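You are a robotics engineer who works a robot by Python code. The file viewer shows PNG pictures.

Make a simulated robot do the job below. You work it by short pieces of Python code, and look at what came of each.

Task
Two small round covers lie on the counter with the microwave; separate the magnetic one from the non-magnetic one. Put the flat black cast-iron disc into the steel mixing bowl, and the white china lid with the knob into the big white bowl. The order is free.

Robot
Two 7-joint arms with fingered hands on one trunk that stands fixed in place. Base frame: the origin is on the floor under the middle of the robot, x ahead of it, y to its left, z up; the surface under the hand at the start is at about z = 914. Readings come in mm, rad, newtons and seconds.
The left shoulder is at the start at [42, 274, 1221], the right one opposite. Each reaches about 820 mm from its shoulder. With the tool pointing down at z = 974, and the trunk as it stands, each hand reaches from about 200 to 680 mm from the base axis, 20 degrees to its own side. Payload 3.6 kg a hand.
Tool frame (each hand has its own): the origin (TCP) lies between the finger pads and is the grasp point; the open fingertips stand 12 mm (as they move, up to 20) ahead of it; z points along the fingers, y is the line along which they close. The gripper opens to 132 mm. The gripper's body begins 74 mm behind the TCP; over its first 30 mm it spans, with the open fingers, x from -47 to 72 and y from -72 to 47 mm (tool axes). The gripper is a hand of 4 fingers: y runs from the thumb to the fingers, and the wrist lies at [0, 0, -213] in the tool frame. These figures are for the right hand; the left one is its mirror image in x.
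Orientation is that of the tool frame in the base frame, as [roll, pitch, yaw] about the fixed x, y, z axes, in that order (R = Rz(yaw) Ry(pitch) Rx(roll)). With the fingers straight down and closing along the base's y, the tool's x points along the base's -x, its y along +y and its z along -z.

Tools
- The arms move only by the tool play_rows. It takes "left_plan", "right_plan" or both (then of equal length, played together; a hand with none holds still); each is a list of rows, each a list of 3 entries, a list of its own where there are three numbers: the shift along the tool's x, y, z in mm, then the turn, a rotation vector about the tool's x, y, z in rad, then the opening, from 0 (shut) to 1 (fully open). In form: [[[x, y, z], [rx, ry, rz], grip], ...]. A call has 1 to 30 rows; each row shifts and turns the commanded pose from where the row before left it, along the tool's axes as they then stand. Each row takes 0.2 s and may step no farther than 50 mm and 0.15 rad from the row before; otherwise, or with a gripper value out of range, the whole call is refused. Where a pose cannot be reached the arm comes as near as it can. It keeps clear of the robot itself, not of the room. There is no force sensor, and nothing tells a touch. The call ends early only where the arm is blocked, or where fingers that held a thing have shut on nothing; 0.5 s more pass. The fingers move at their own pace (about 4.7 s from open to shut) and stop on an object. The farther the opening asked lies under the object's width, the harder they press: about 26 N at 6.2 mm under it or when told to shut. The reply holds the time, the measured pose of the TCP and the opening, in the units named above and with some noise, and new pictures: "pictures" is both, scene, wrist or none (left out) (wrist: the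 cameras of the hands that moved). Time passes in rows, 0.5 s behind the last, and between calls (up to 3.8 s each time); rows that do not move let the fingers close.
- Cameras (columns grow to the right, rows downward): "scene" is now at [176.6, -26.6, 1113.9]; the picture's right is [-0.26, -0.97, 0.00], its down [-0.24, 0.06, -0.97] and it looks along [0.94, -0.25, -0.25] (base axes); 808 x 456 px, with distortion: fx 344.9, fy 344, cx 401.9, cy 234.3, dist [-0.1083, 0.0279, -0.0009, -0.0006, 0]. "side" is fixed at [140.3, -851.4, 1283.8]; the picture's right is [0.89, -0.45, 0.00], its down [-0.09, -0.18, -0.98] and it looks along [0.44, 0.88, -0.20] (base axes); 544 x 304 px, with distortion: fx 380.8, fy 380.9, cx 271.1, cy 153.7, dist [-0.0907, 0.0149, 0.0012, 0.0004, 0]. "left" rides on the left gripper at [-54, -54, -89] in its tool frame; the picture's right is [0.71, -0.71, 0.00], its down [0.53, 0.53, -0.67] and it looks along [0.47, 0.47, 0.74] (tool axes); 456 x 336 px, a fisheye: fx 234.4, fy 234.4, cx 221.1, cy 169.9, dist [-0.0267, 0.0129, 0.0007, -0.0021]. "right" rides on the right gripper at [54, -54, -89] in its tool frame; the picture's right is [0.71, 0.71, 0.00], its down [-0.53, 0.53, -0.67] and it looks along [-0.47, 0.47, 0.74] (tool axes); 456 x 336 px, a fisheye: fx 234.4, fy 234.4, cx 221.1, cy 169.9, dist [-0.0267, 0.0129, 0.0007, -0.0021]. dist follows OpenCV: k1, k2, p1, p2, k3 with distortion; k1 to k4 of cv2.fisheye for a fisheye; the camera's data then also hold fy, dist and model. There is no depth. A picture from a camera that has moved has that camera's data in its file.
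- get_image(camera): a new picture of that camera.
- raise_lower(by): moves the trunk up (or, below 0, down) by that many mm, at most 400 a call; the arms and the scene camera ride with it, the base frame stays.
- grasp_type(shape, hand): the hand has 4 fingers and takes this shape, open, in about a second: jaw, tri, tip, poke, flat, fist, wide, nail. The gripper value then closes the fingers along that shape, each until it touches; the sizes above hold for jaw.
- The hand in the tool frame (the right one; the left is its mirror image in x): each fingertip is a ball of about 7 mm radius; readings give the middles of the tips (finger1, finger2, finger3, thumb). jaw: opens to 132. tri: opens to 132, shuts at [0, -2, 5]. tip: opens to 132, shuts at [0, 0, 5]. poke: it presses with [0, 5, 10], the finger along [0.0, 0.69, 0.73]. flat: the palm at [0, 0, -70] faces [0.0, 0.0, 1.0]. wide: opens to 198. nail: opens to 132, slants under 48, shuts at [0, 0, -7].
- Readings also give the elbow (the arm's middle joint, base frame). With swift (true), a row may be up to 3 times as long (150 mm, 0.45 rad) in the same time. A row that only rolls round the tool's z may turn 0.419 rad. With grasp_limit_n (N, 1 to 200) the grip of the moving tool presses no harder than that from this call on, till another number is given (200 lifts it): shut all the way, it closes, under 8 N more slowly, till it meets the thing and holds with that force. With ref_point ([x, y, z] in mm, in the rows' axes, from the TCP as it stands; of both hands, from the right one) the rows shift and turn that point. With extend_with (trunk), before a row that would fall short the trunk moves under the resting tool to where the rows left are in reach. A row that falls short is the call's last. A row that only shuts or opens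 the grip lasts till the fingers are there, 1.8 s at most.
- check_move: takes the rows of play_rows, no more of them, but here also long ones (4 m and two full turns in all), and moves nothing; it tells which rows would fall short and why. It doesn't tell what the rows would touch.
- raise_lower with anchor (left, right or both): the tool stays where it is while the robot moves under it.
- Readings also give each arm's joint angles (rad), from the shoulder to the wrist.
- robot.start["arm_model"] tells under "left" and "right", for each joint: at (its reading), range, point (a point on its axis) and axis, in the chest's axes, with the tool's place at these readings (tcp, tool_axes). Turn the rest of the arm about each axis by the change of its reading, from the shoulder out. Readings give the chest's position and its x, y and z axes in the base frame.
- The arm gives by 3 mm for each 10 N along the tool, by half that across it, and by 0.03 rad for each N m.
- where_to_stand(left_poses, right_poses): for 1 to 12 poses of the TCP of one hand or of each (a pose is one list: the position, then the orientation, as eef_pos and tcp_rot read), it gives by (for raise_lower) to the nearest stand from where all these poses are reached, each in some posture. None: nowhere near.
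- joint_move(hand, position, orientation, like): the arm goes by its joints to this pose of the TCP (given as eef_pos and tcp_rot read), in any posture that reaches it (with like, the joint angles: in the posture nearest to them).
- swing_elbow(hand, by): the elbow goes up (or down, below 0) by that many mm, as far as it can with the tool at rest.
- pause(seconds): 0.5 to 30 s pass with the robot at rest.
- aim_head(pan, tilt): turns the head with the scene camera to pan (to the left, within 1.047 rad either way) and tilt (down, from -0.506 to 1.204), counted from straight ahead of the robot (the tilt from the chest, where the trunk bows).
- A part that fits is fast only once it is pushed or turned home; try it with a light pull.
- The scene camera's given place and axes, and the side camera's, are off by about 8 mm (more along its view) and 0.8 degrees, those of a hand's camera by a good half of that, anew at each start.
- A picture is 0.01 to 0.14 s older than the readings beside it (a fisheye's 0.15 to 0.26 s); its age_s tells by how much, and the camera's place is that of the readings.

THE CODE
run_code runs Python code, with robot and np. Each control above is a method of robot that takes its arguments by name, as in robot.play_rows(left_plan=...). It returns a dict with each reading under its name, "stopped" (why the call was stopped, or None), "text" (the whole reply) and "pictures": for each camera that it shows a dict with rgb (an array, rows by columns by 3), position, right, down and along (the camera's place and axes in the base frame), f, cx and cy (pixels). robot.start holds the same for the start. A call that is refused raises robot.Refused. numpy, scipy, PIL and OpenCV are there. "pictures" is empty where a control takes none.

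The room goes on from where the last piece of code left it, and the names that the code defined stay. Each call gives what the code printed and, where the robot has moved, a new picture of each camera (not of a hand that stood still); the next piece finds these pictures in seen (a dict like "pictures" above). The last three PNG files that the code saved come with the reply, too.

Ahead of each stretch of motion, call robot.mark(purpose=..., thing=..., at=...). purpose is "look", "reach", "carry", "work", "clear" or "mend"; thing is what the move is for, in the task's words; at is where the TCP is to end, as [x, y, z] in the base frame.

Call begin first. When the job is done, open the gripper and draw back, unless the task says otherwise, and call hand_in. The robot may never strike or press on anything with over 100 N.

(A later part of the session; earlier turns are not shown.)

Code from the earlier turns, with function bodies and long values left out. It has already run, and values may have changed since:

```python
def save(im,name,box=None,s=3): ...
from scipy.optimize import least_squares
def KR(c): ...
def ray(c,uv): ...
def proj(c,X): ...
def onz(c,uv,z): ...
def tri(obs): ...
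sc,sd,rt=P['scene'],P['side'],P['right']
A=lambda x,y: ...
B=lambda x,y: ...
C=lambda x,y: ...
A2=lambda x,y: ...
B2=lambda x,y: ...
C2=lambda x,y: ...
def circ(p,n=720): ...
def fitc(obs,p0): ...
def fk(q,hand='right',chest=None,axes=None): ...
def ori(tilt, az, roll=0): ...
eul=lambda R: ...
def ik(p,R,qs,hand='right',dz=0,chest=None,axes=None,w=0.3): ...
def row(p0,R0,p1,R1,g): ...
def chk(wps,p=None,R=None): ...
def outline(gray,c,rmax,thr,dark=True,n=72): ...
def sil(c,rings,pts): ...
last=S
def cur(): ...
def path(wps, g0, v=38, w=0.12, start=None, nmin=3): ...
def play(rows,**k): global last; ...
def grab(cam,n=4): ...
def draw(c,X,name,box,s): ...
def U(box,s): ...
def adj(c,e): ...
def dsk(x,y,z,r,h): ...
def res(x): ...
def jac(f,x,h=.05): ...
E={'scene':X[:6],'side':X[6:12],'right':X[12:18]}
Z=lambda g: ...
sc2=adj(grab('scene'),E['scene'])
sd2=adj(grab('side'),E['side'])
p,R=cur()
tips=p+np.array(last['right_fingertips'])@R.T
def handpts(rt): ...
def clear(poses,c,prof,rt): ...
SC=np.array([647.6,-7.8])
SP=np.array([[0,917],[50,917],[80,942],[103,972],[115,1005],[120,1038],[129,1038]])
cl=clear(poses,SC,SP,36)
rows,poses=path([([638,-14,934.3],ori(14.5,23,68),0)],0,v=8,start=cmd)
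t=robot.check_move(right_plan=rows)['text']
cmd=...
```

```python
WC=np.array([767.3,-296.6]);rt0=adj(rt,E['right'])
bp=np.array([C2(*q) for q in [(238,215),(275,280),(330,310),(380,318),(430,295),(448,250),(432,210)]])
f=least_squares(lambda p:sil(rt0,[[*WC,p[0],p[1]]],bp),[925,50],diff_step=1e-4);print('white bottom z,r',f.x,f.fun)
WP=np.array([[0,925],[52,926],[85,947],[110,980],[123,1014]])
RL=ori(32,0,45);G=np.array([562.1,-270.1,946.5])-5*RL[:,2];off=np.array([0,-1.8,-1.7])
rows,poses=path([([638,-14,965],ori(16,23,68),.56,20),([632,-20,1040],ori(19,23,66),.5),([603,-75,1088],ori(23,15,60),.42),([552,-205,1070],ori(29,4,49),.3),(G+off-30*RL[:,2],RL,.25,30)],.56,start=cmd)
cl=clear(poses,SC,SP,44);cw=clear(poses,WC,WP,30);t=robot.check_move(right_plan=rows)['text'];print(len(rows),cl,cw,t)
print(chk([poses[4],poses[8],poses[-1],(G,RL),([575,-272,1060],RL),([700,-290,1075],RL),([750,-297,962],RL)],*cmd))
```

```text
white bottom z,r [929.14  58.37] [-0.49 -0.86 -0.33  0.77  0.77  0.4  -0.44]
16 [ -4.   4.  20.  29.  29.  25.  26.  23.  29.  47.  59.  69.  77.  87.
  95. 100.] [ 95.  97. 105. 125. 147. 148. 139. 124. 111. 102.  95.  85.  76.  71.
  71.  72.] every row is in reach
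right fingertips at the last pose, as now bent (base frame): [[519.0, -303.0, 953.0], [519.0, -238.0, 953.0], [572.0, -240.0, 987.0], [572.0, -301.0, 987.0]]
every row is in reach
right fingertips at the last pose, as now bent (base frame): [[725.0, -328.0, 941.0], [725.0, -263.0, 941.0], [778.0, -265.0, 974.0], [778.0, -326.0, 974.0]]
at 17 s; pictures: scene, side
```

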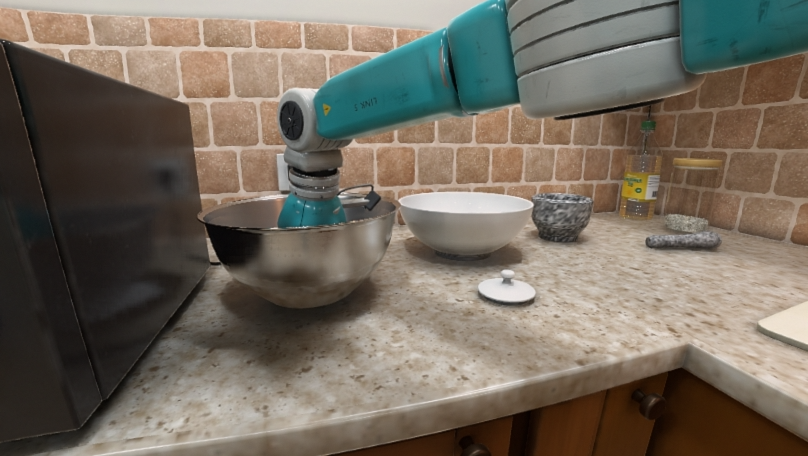

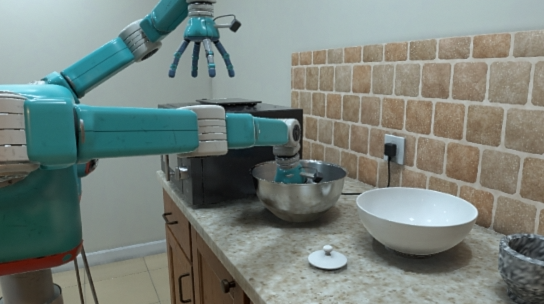

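```python
robot.mark(purpose='reach',thing='white china lid with the knob',at=[float(v) for v in G.round()])
r=play(rows);cmd=poses[-1]
rt3=adj(grab('right'),E['right']);sd3=adj(grab('side'),E['side']);sc3=adj(grab('scene'),E['scene'])
p,R=cur();tips=p+np.array(last['right_fingertips'])@R.T;print(tips,cmd[0])
M=np.vstack([tips,circ([562.1,-270.1,923.5,39],30),circ([562.1,-270.1,947.3,9.3],12)])
draw(sc3,M,'a.png',(440,200,570,315),8);draw(sd3,M,'b.png',(265,185,365,275),10);draw(rt3,M,'c.png',(0,0,456,336),3)
```

```text
{'stopped': None, 't': 20.7, 'right_eef_pos': [544.5, -270.6, 975.5], 'right_tcp_rot': [-2.73, 0.385, -2.275], 'right_finger_gap': 32.5, 'right_fingertips': [[23.0, 0.5, 5.3], [-0.2, 23.4, 5.6], [-23.0, -0.2, 4.9], [0.2, -23.0, 6.4]], 'right_joint angles': [1.552, 1.159, -1.689, 1.929, -2.08, 0.962, 2.115], 'right_elbow': [269.8, -489.0, 1263.3], 'chest position': [4.1, -0.7, 1192.5]}
[[ 533.2  -286.47  962.17]
 [ 533.51 -253.88  962.14]
 [ 561.01 -254.48  980.05]
 [ 561.59 -287.    978.52]] [ 543.55 -271.9   974.48]
at 21 s; pictures: scene, right, side, a.png, b.png, c.png
```

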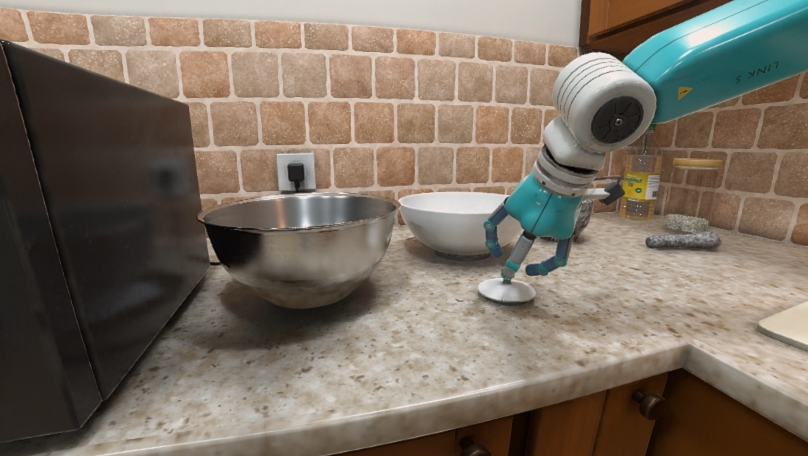

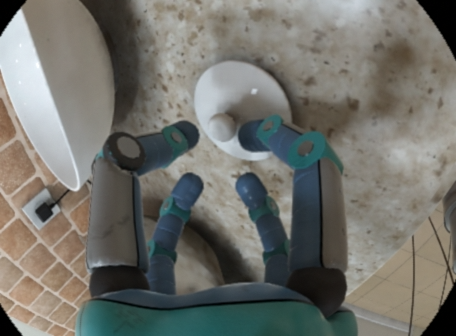

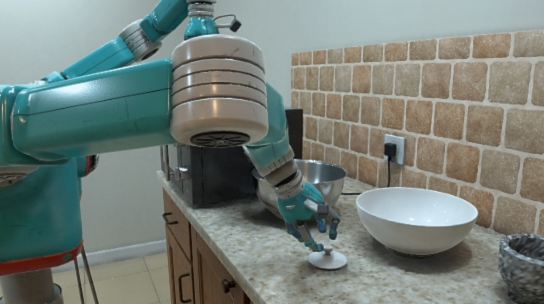

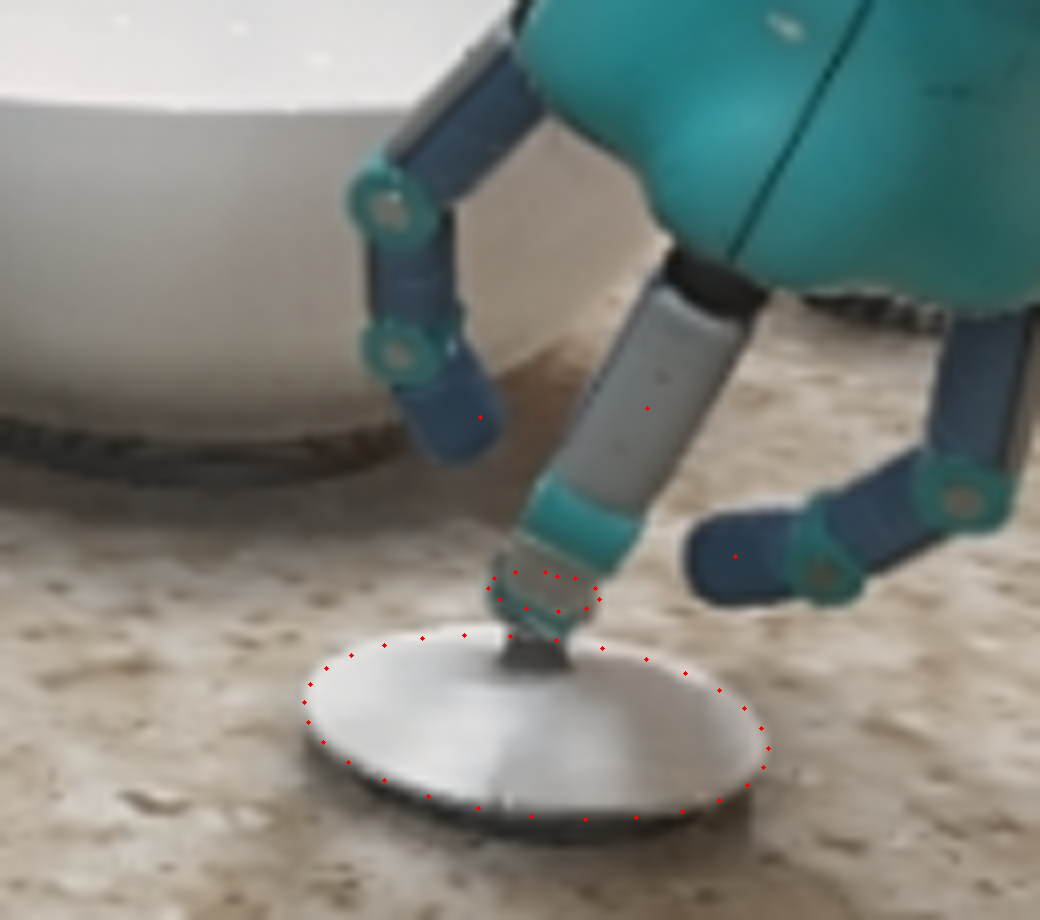

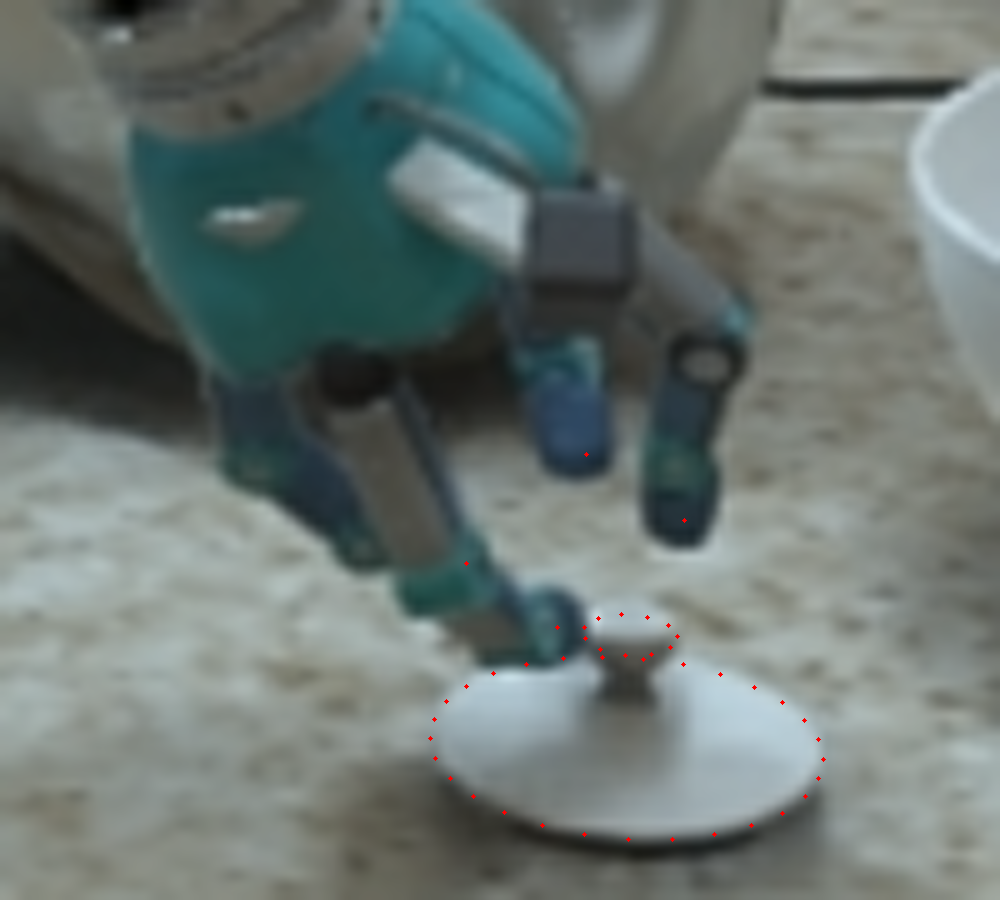

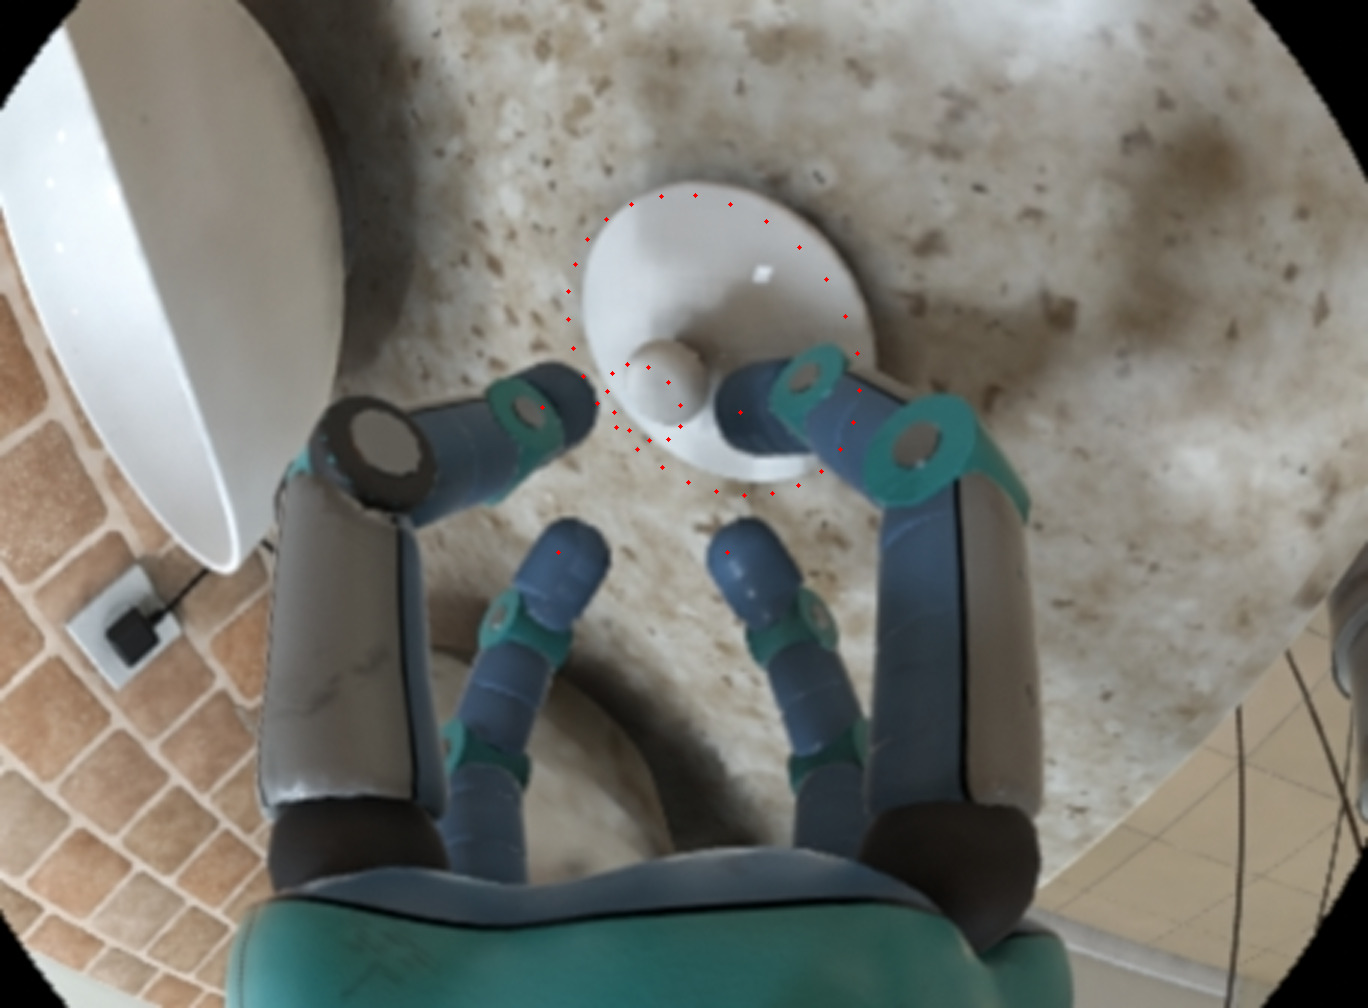

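```python
rows,poses=path([(cmd[0]+[14.5,-2.8,-25.2],RL,.22)],.25,v=12,start=cmd)
r=play(rows+[Z(0)],grasp_limit_n=10);cmd=poses[-1]
def look():
    global rt3,sd3,sc3,tips
    rt3=adj(grab('right'),E['right']);sd3=adj(grab('side'),E['side']);sc3=adj(grab('scene'),E['scene'])
    p,R=cur();tips=p+np.array(last['right_fingertips'])@R.T;print(tips,cmd[0])
look()
save(sc3['rgb'],'a.png',(450,210,580,320),8);save(sd3['rgb'],'b.png',(275,195,375,280),10);save(rt3['rgb'],'c.png',(100,50,350,270),4)
```

```text
{'stopped': None, 't': 23.1, 'right_eef_pos': [557.7, -273.7, 952.2], 'right_tcp_rot': [-2.728, 0.384, -2.273], 'right_finger_gap': 17.8, 'right_fingertips': [[13.6, -0.2, 5.6], [0.5, 15.3, 4.7], [-16.0, -0.1, 4.9], [0.3, -15.2, 4.3]], 'right_joint angles': [1.501, 1.114, -1.693, 1.85, -2.112, 0.922, 2.101], 'right_elbow': [281.2, -478.4, 1247.0], 'chest position': [4.1, -0.6, 1192.5]}
[[ 552.63 -283.45  942.43]
 [ 550.68 -263.24  942.32]
 [ 569.93 -262.43  954.07]
 [ 568.94 -284.64  954.1 ]] [ 558.05 -274.7   949.28]
at 23 s; pictures: scene, right, side, a.png, b.png, c.png
```

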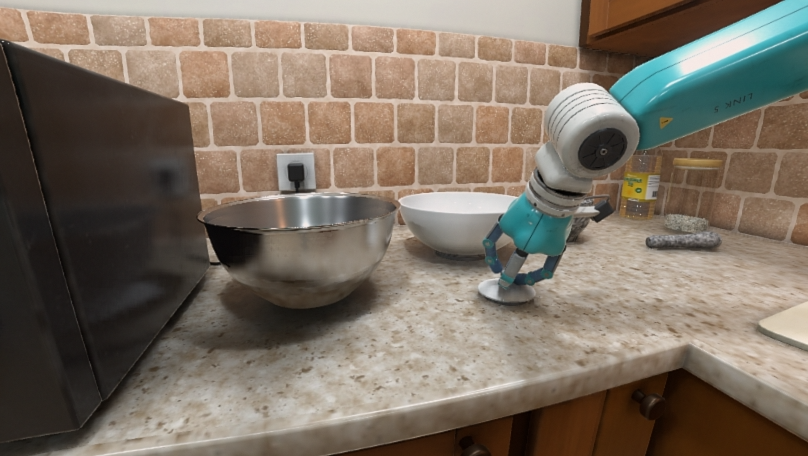

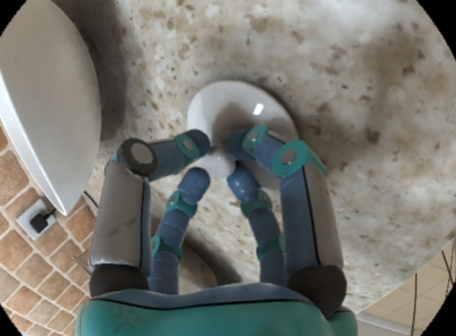

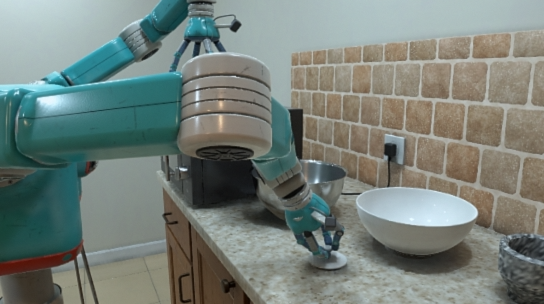

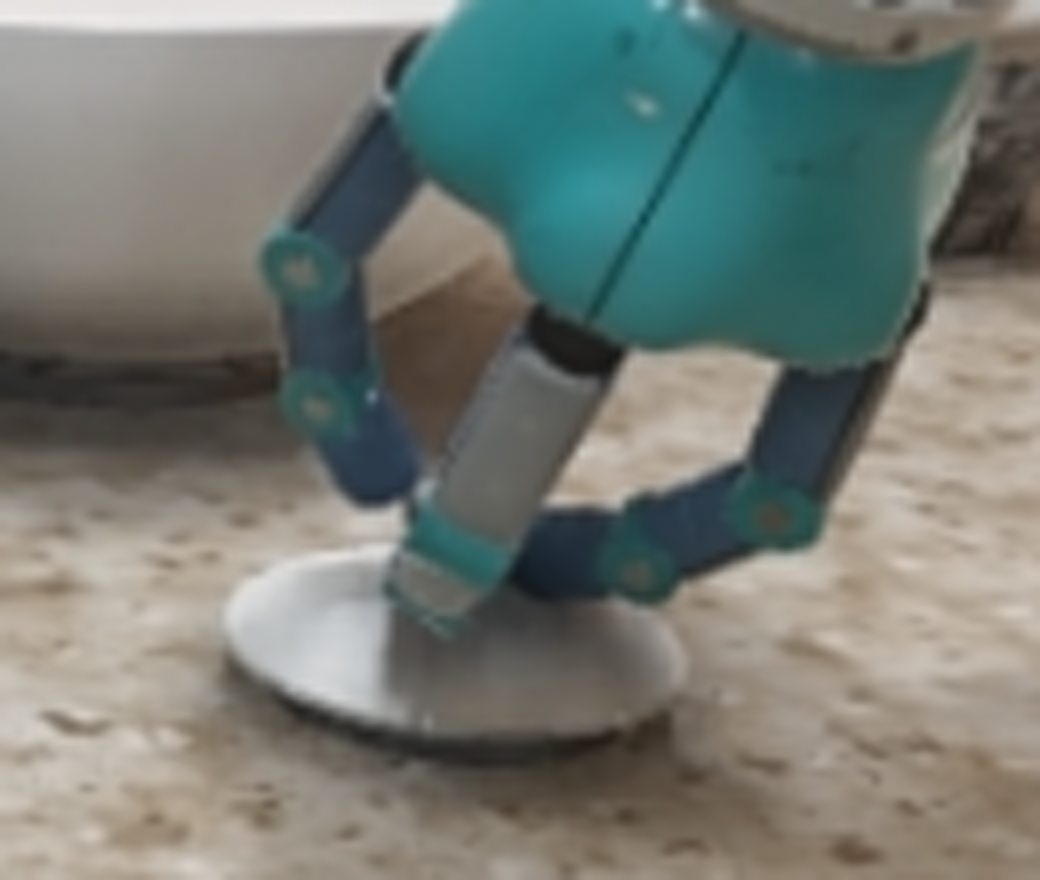

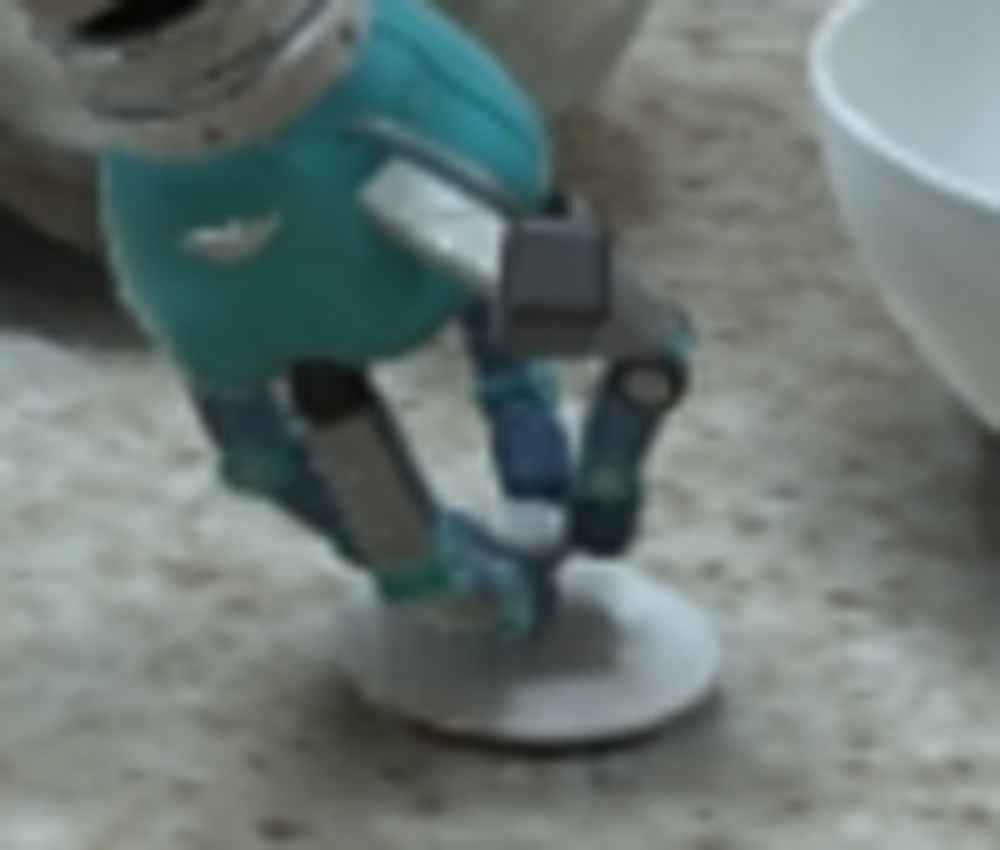

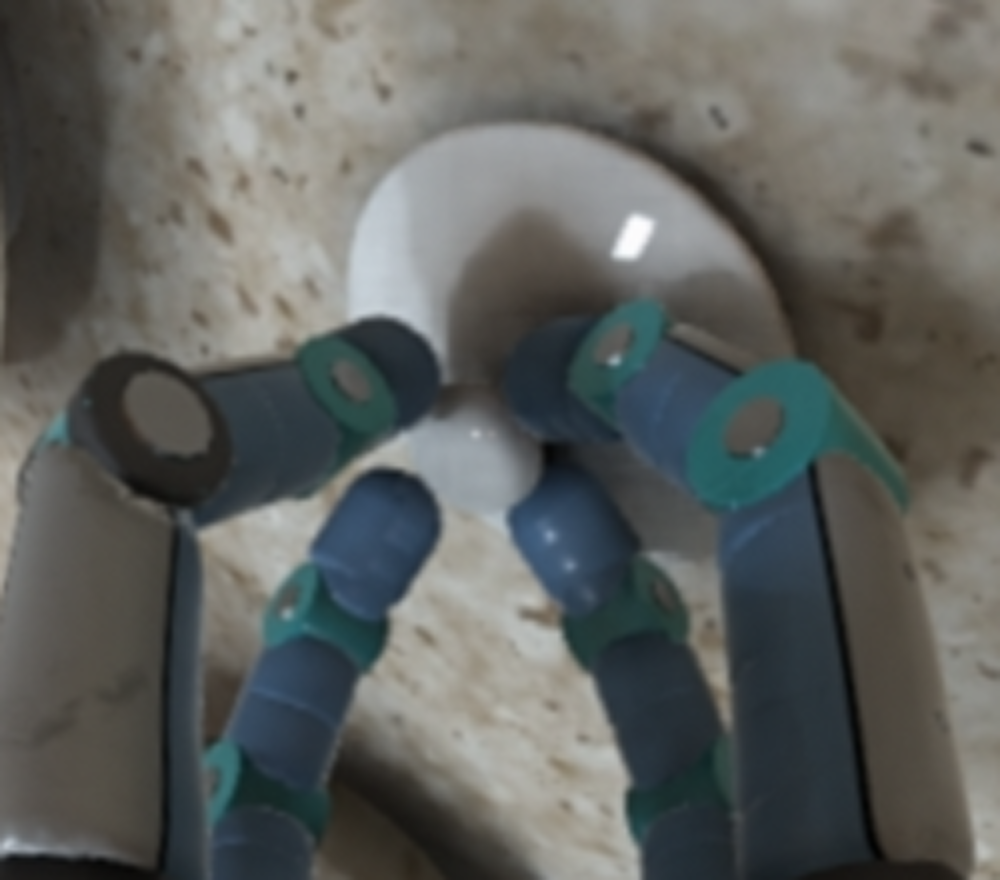

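```python
robot.mark(purpose='carry',thing='white china lid with the knob',at=[750,-298,965])
rows,poses=path([(cmd[0]+[0,0,22],RL,0)],0,v=8,start=cmd)
r=play(rows);cmd=poses[-1]
look()
save(sc3['rgb'],'a.png',(450,200,580,310),8);save(sd3['rgb'],'b.png',(275,190,375,275),10);save(rt3['rgb'],'c.png',(100,50,350,270),4)
```

```text
{'stopped': None, 't': 24.6, 'right_eef_pos': [557.7, -272.8, 971.6], 'right_tcp_rot': [-2.728, 0.384, -2.273], 'right_finger_gap': 17.4, 'right_fingertips': [[13.6, -0.2, 5.6], [0.5, 15.3, 4.7], [-15.2, -0.3, 4.8], [-0.1, -14.1, 5.3]], 'right_joint angles': [1.532, 1.138, -1.674, 1.868, -2.063, 0.948, 2.07], 'right_elbow': [276.1, -482.7, 1260.7], 'chest position': [4.1, -0.7, 1192.5]}
[[ 552.63 -282.55  961.83]
 [ 550.68 -262.34  961.72]
 [ 569.52 -262.24  973.33]
 [ 569.05 -282.68  972.39]] [ 558.05 -274.7   971.28]
at 25 s; pictures: scene, right, side, a.png, b.png, c.png
```

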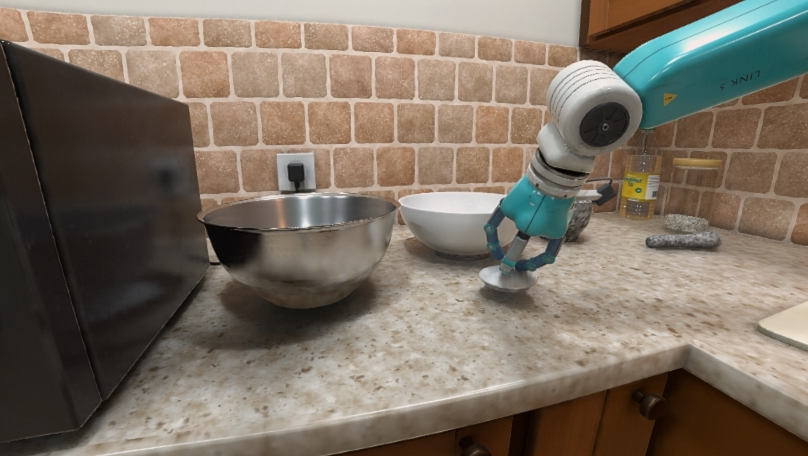

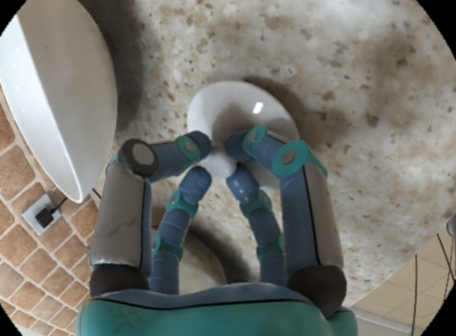

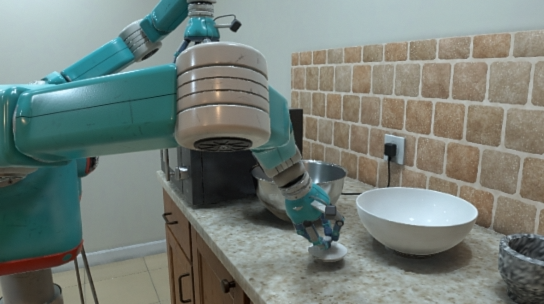

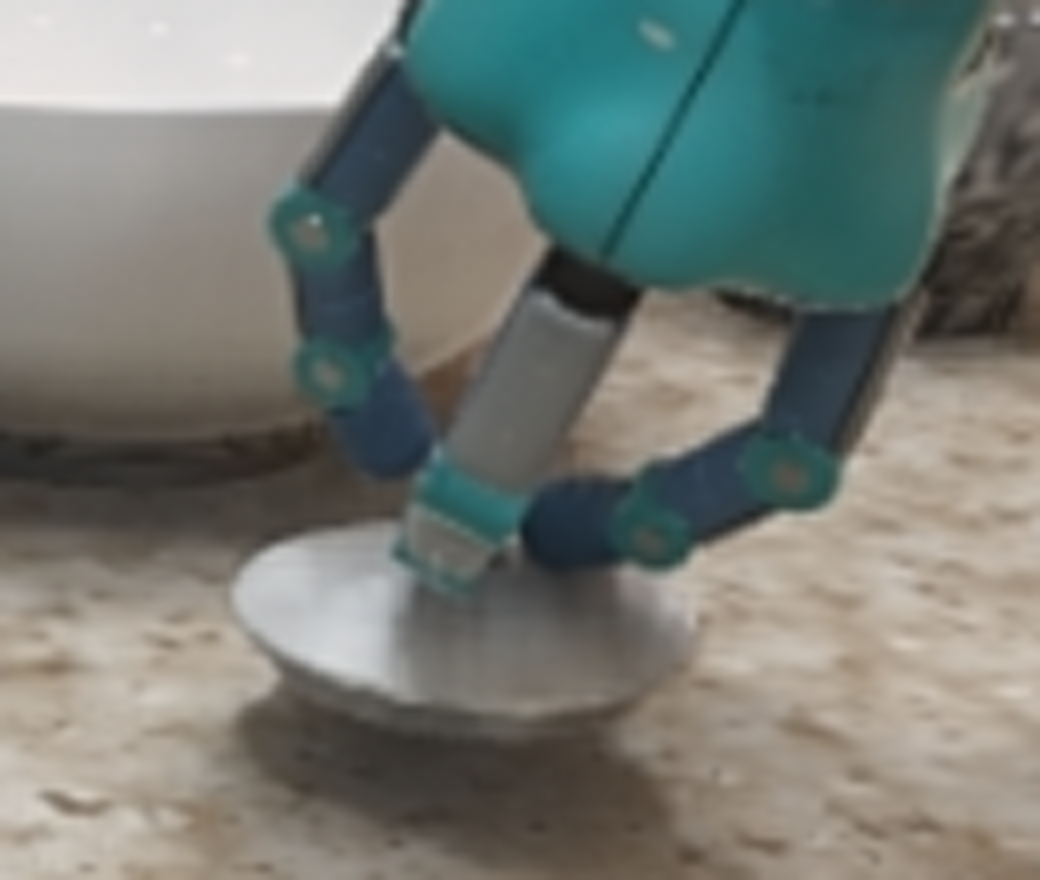

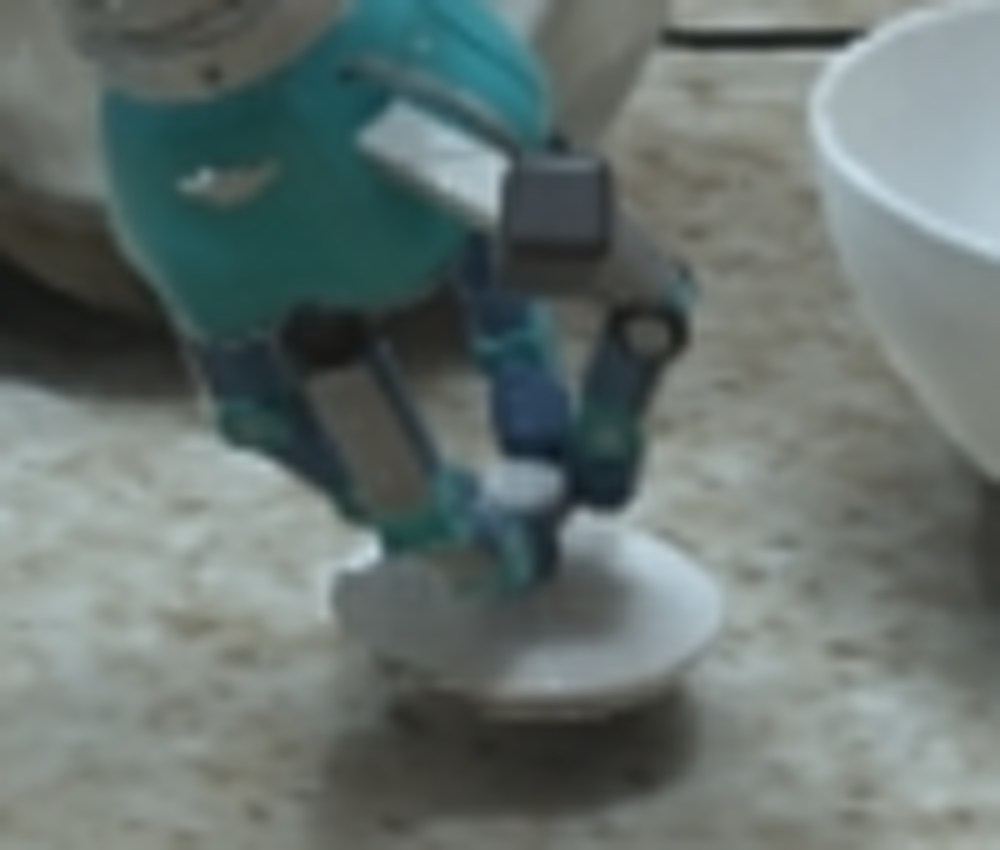

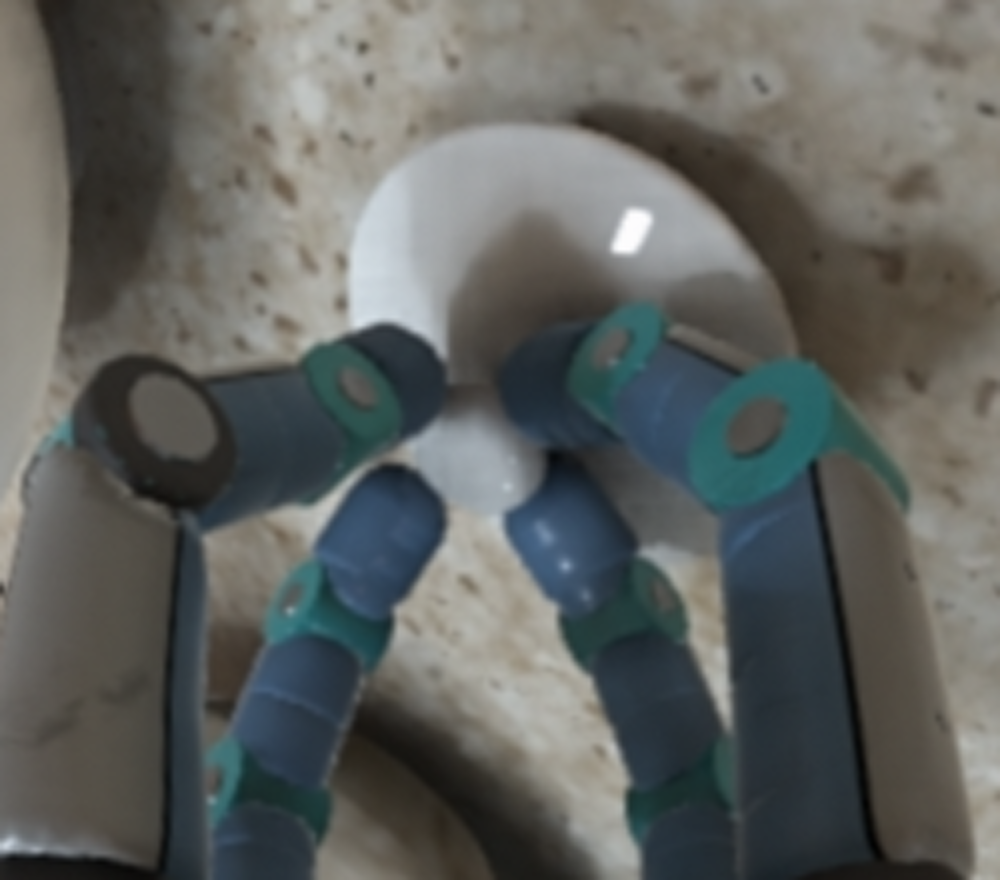

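```python
rows,poses=path([([566,-276,1042],RL,0,24),([620,-286,1082],RL,0,28),([705,-298,1070],RL,0,28),([745,-301,1015],RL,0,24),([750,-301,980],RL,0,18)],0,start=cmd)
cw=clear(poses+[(np.array([750,-301,960.]),RL)],WC,WP,15);t=robot.check_move(right_plan=rows)['text'];print(len(rows),cw,t)
if cw[:-1].min()>12 and t.startswith('every'):
    r=play(rows);cmd=poses[-1];look()
    M=np.vstack([circ([*WC,1014.4,125],60)])
    draw(sc3,M,'a.png',(380,120,560,270),6);draw(sd3,M,'b.png',(320,130,490,270),6);draw(rt3,circ([*WC,929,58],40),'c.png',(0,0,456,336),3)
```

```text
16 [64. 64. 64. 65. 65. 64. 55. 48. 52. 53. 49. 40. 36. 33. 29. 26. 12.] every row is in reach
right fingertips at the last pose, as now bent (base frame): [[744.0, -309.0, 971.0], [744.0, -289.0, 971.0], [762.0, -289.0, 982.0], [761.0, -309.0, 981.0]]
{'stopped': 'stopped in row 5 (right hand): the held thing left the tool; the commanded pose is now the measured one', 't': 25.8, 'right_eef_pos': [569.8, -274.8, 1048.1], 'right_tcp_rot': [-2.728, 0.384, -2.273], 'right_finger_gap': 1.6, 'right_fingertips': [[8.0, 0.0, 5.2], [0.5, 9.0, 5.9], [-7.5, -0.6, 5.9], [1.0, -7.5, 6.2]], 'right_joint angles': [1.667, 1.183, -1.623, 1.826, -1.854, 1.026, 1.911], 'right_elbow': [266.4, -484.2, 1294.8], 'chest position': [3.9, -0.7, 1192.4]}
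[[ 567.76 -280.45 1040.69]
 [ 567.2  -268.78 1039.55]
 [ 577.77 -269.9  1046.12]
 [ 576.99 -280.79 1045.26]] [ 750. -301.  980.]
at 26 s; pictures: scene, right, side, a.png, b.png, c.png
```

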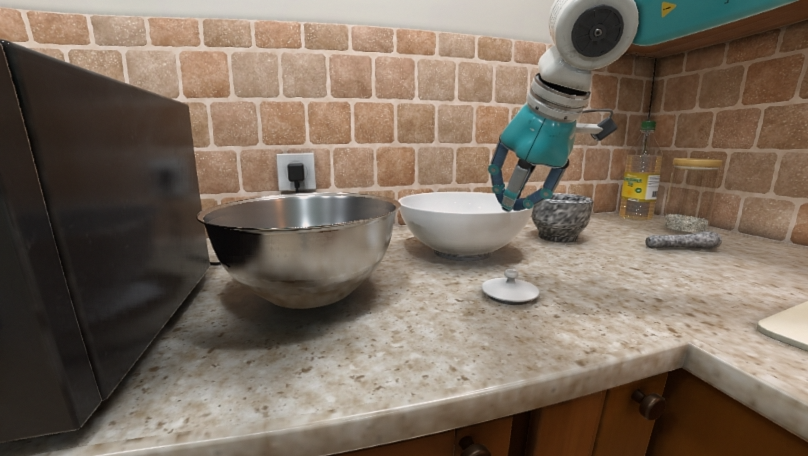

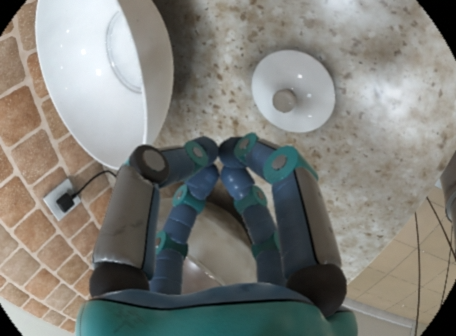

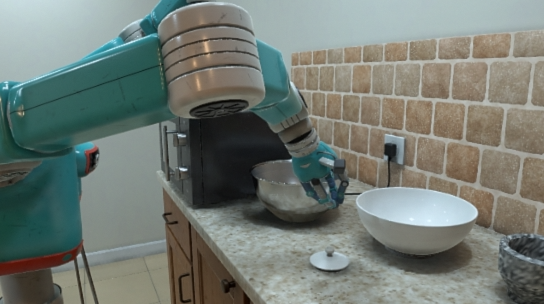

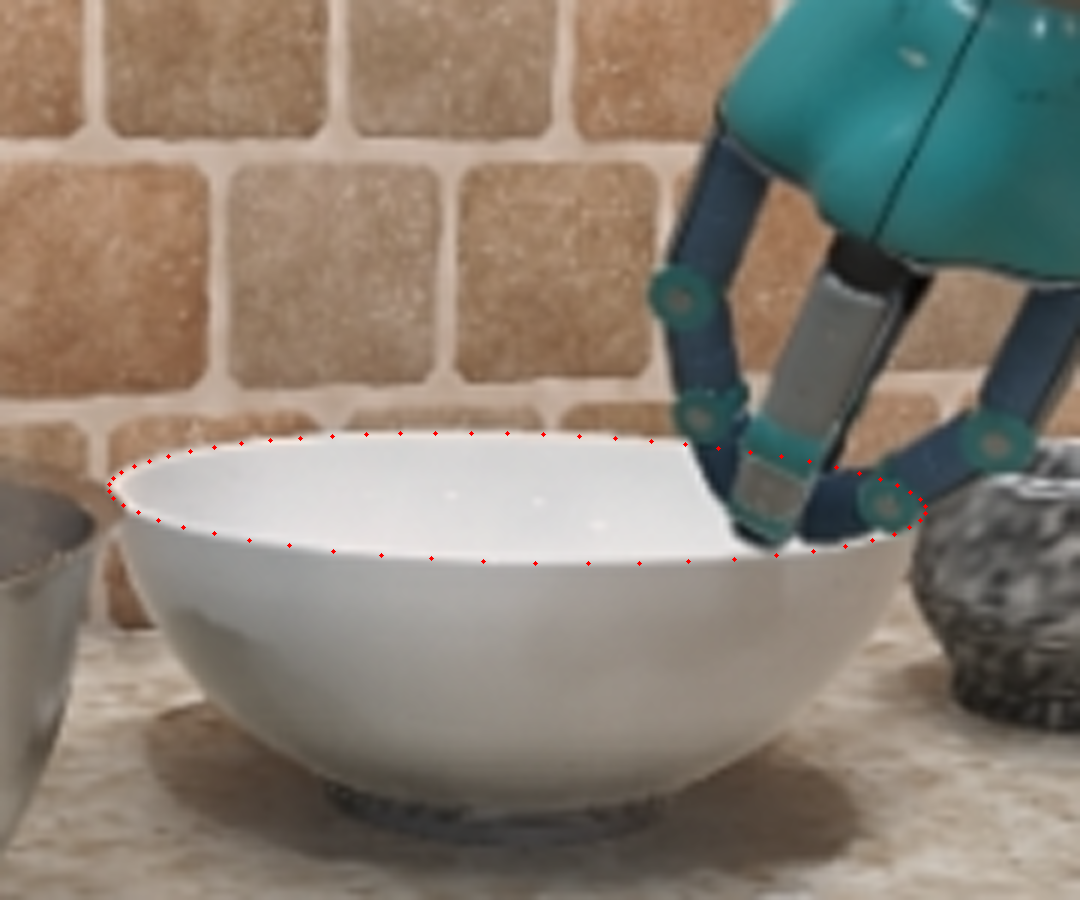

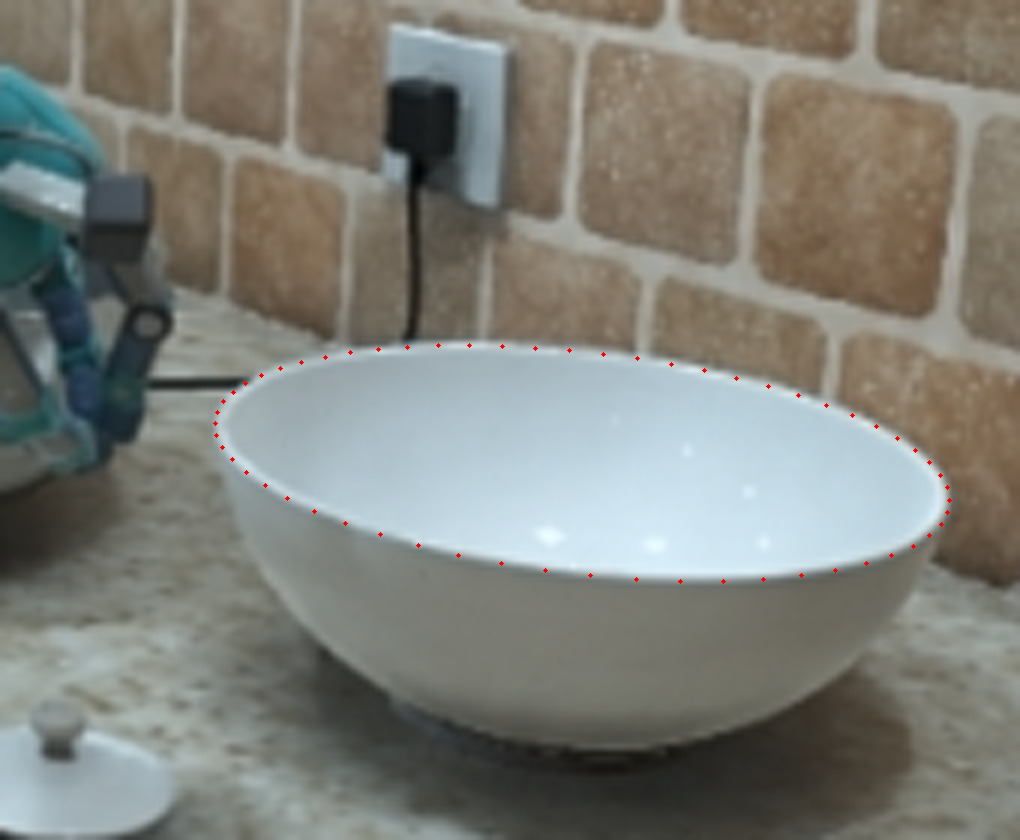

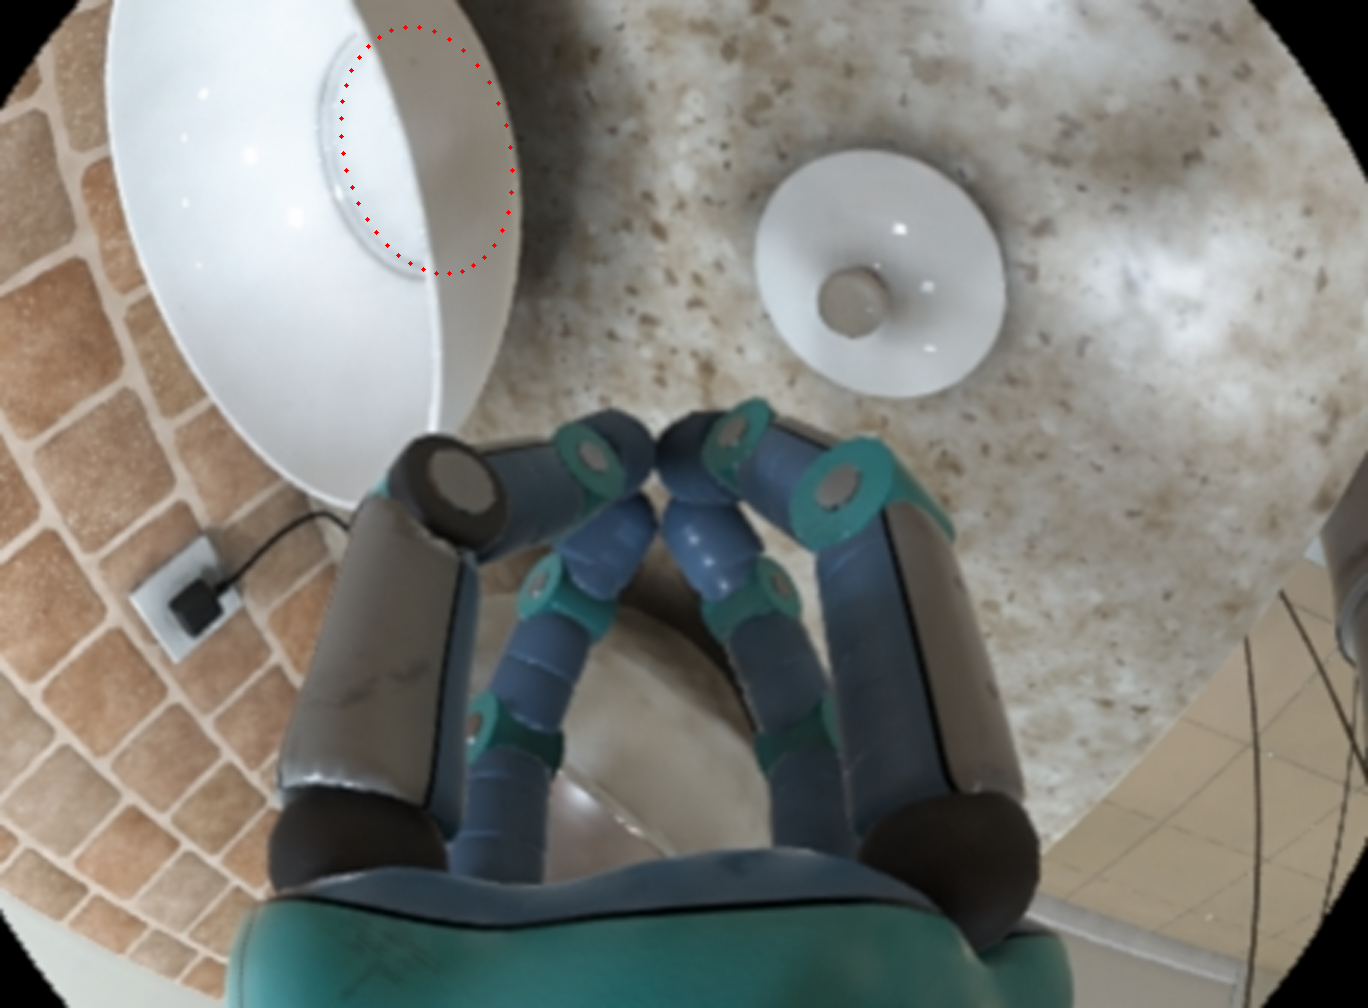

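```python
print(last['text'])
M=np.vstack([circ([562.1,-270.1,923.5,39],30),circ([562.1,-270.1,947.3,9.3],12)])
draw(sc3,M,'a.png',(470,262,545,312),14);draw(sd3,M,'b.png',(300,236,358,278),18);save(rt3['rgb'],'c.png',(240,40,350,145),9)
```

```text
t: 25.8
left_eef_pos: [414.7, 50.6, 1291.5]
left_tcp_rot: [-3.141, -0.004, 3.14]
left_finger_gap: 131.7
left_shape: jaw
left_fingertips: [[-73.2, -0.4, 5.1], [0.7, 73.0, 4.9], [73.3, 0.0, 4.9], [-0.1, -73.0, 5.2]]
left_joint angles: [2.061, 0.597, -1.115, 1.257, -1.115, 1.958, -0.319]
left_elbow: [309.7, 290.5, 1383.5]
right_eef_pos: [569.8, -274.8, 1048.1]
right_tcp_rot: [-2.728, 0.384, -2.273]
right_finger_gap: 1.6
right_shape: jaw
right_fingertips: [[8.0, 0.0, 5.2], [0.5, 9.0, 5.9], [-7.5, -0.6, 5.9], [1.0, -7.5, 6.2]]
right_joint angles: [1.667, 1.183, -1.623, 1.826, -1.854, 1.026, 1.911]
right_elbow: [266.4, -484.2, 1294.8]
right joints allow a turn about the tool's z of: [1.047, -4.887]
trunk travel left (down, up): [-469.0, 207.0]
chest position: [3.9, -0.7, 1192.4]
chest axes: [[0.9999, 0.0, -0.017], [0.0, 1.0, 0.0001], [0.017, -0.0001, 0.9999]]
head pan, tilt: [-0.26, 0.255]
stopped in row 5 (right hand): the held thing left the tool; the commanded pose is now the measured one
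at 26 s; pictures: a.png, b.png, c.png
```

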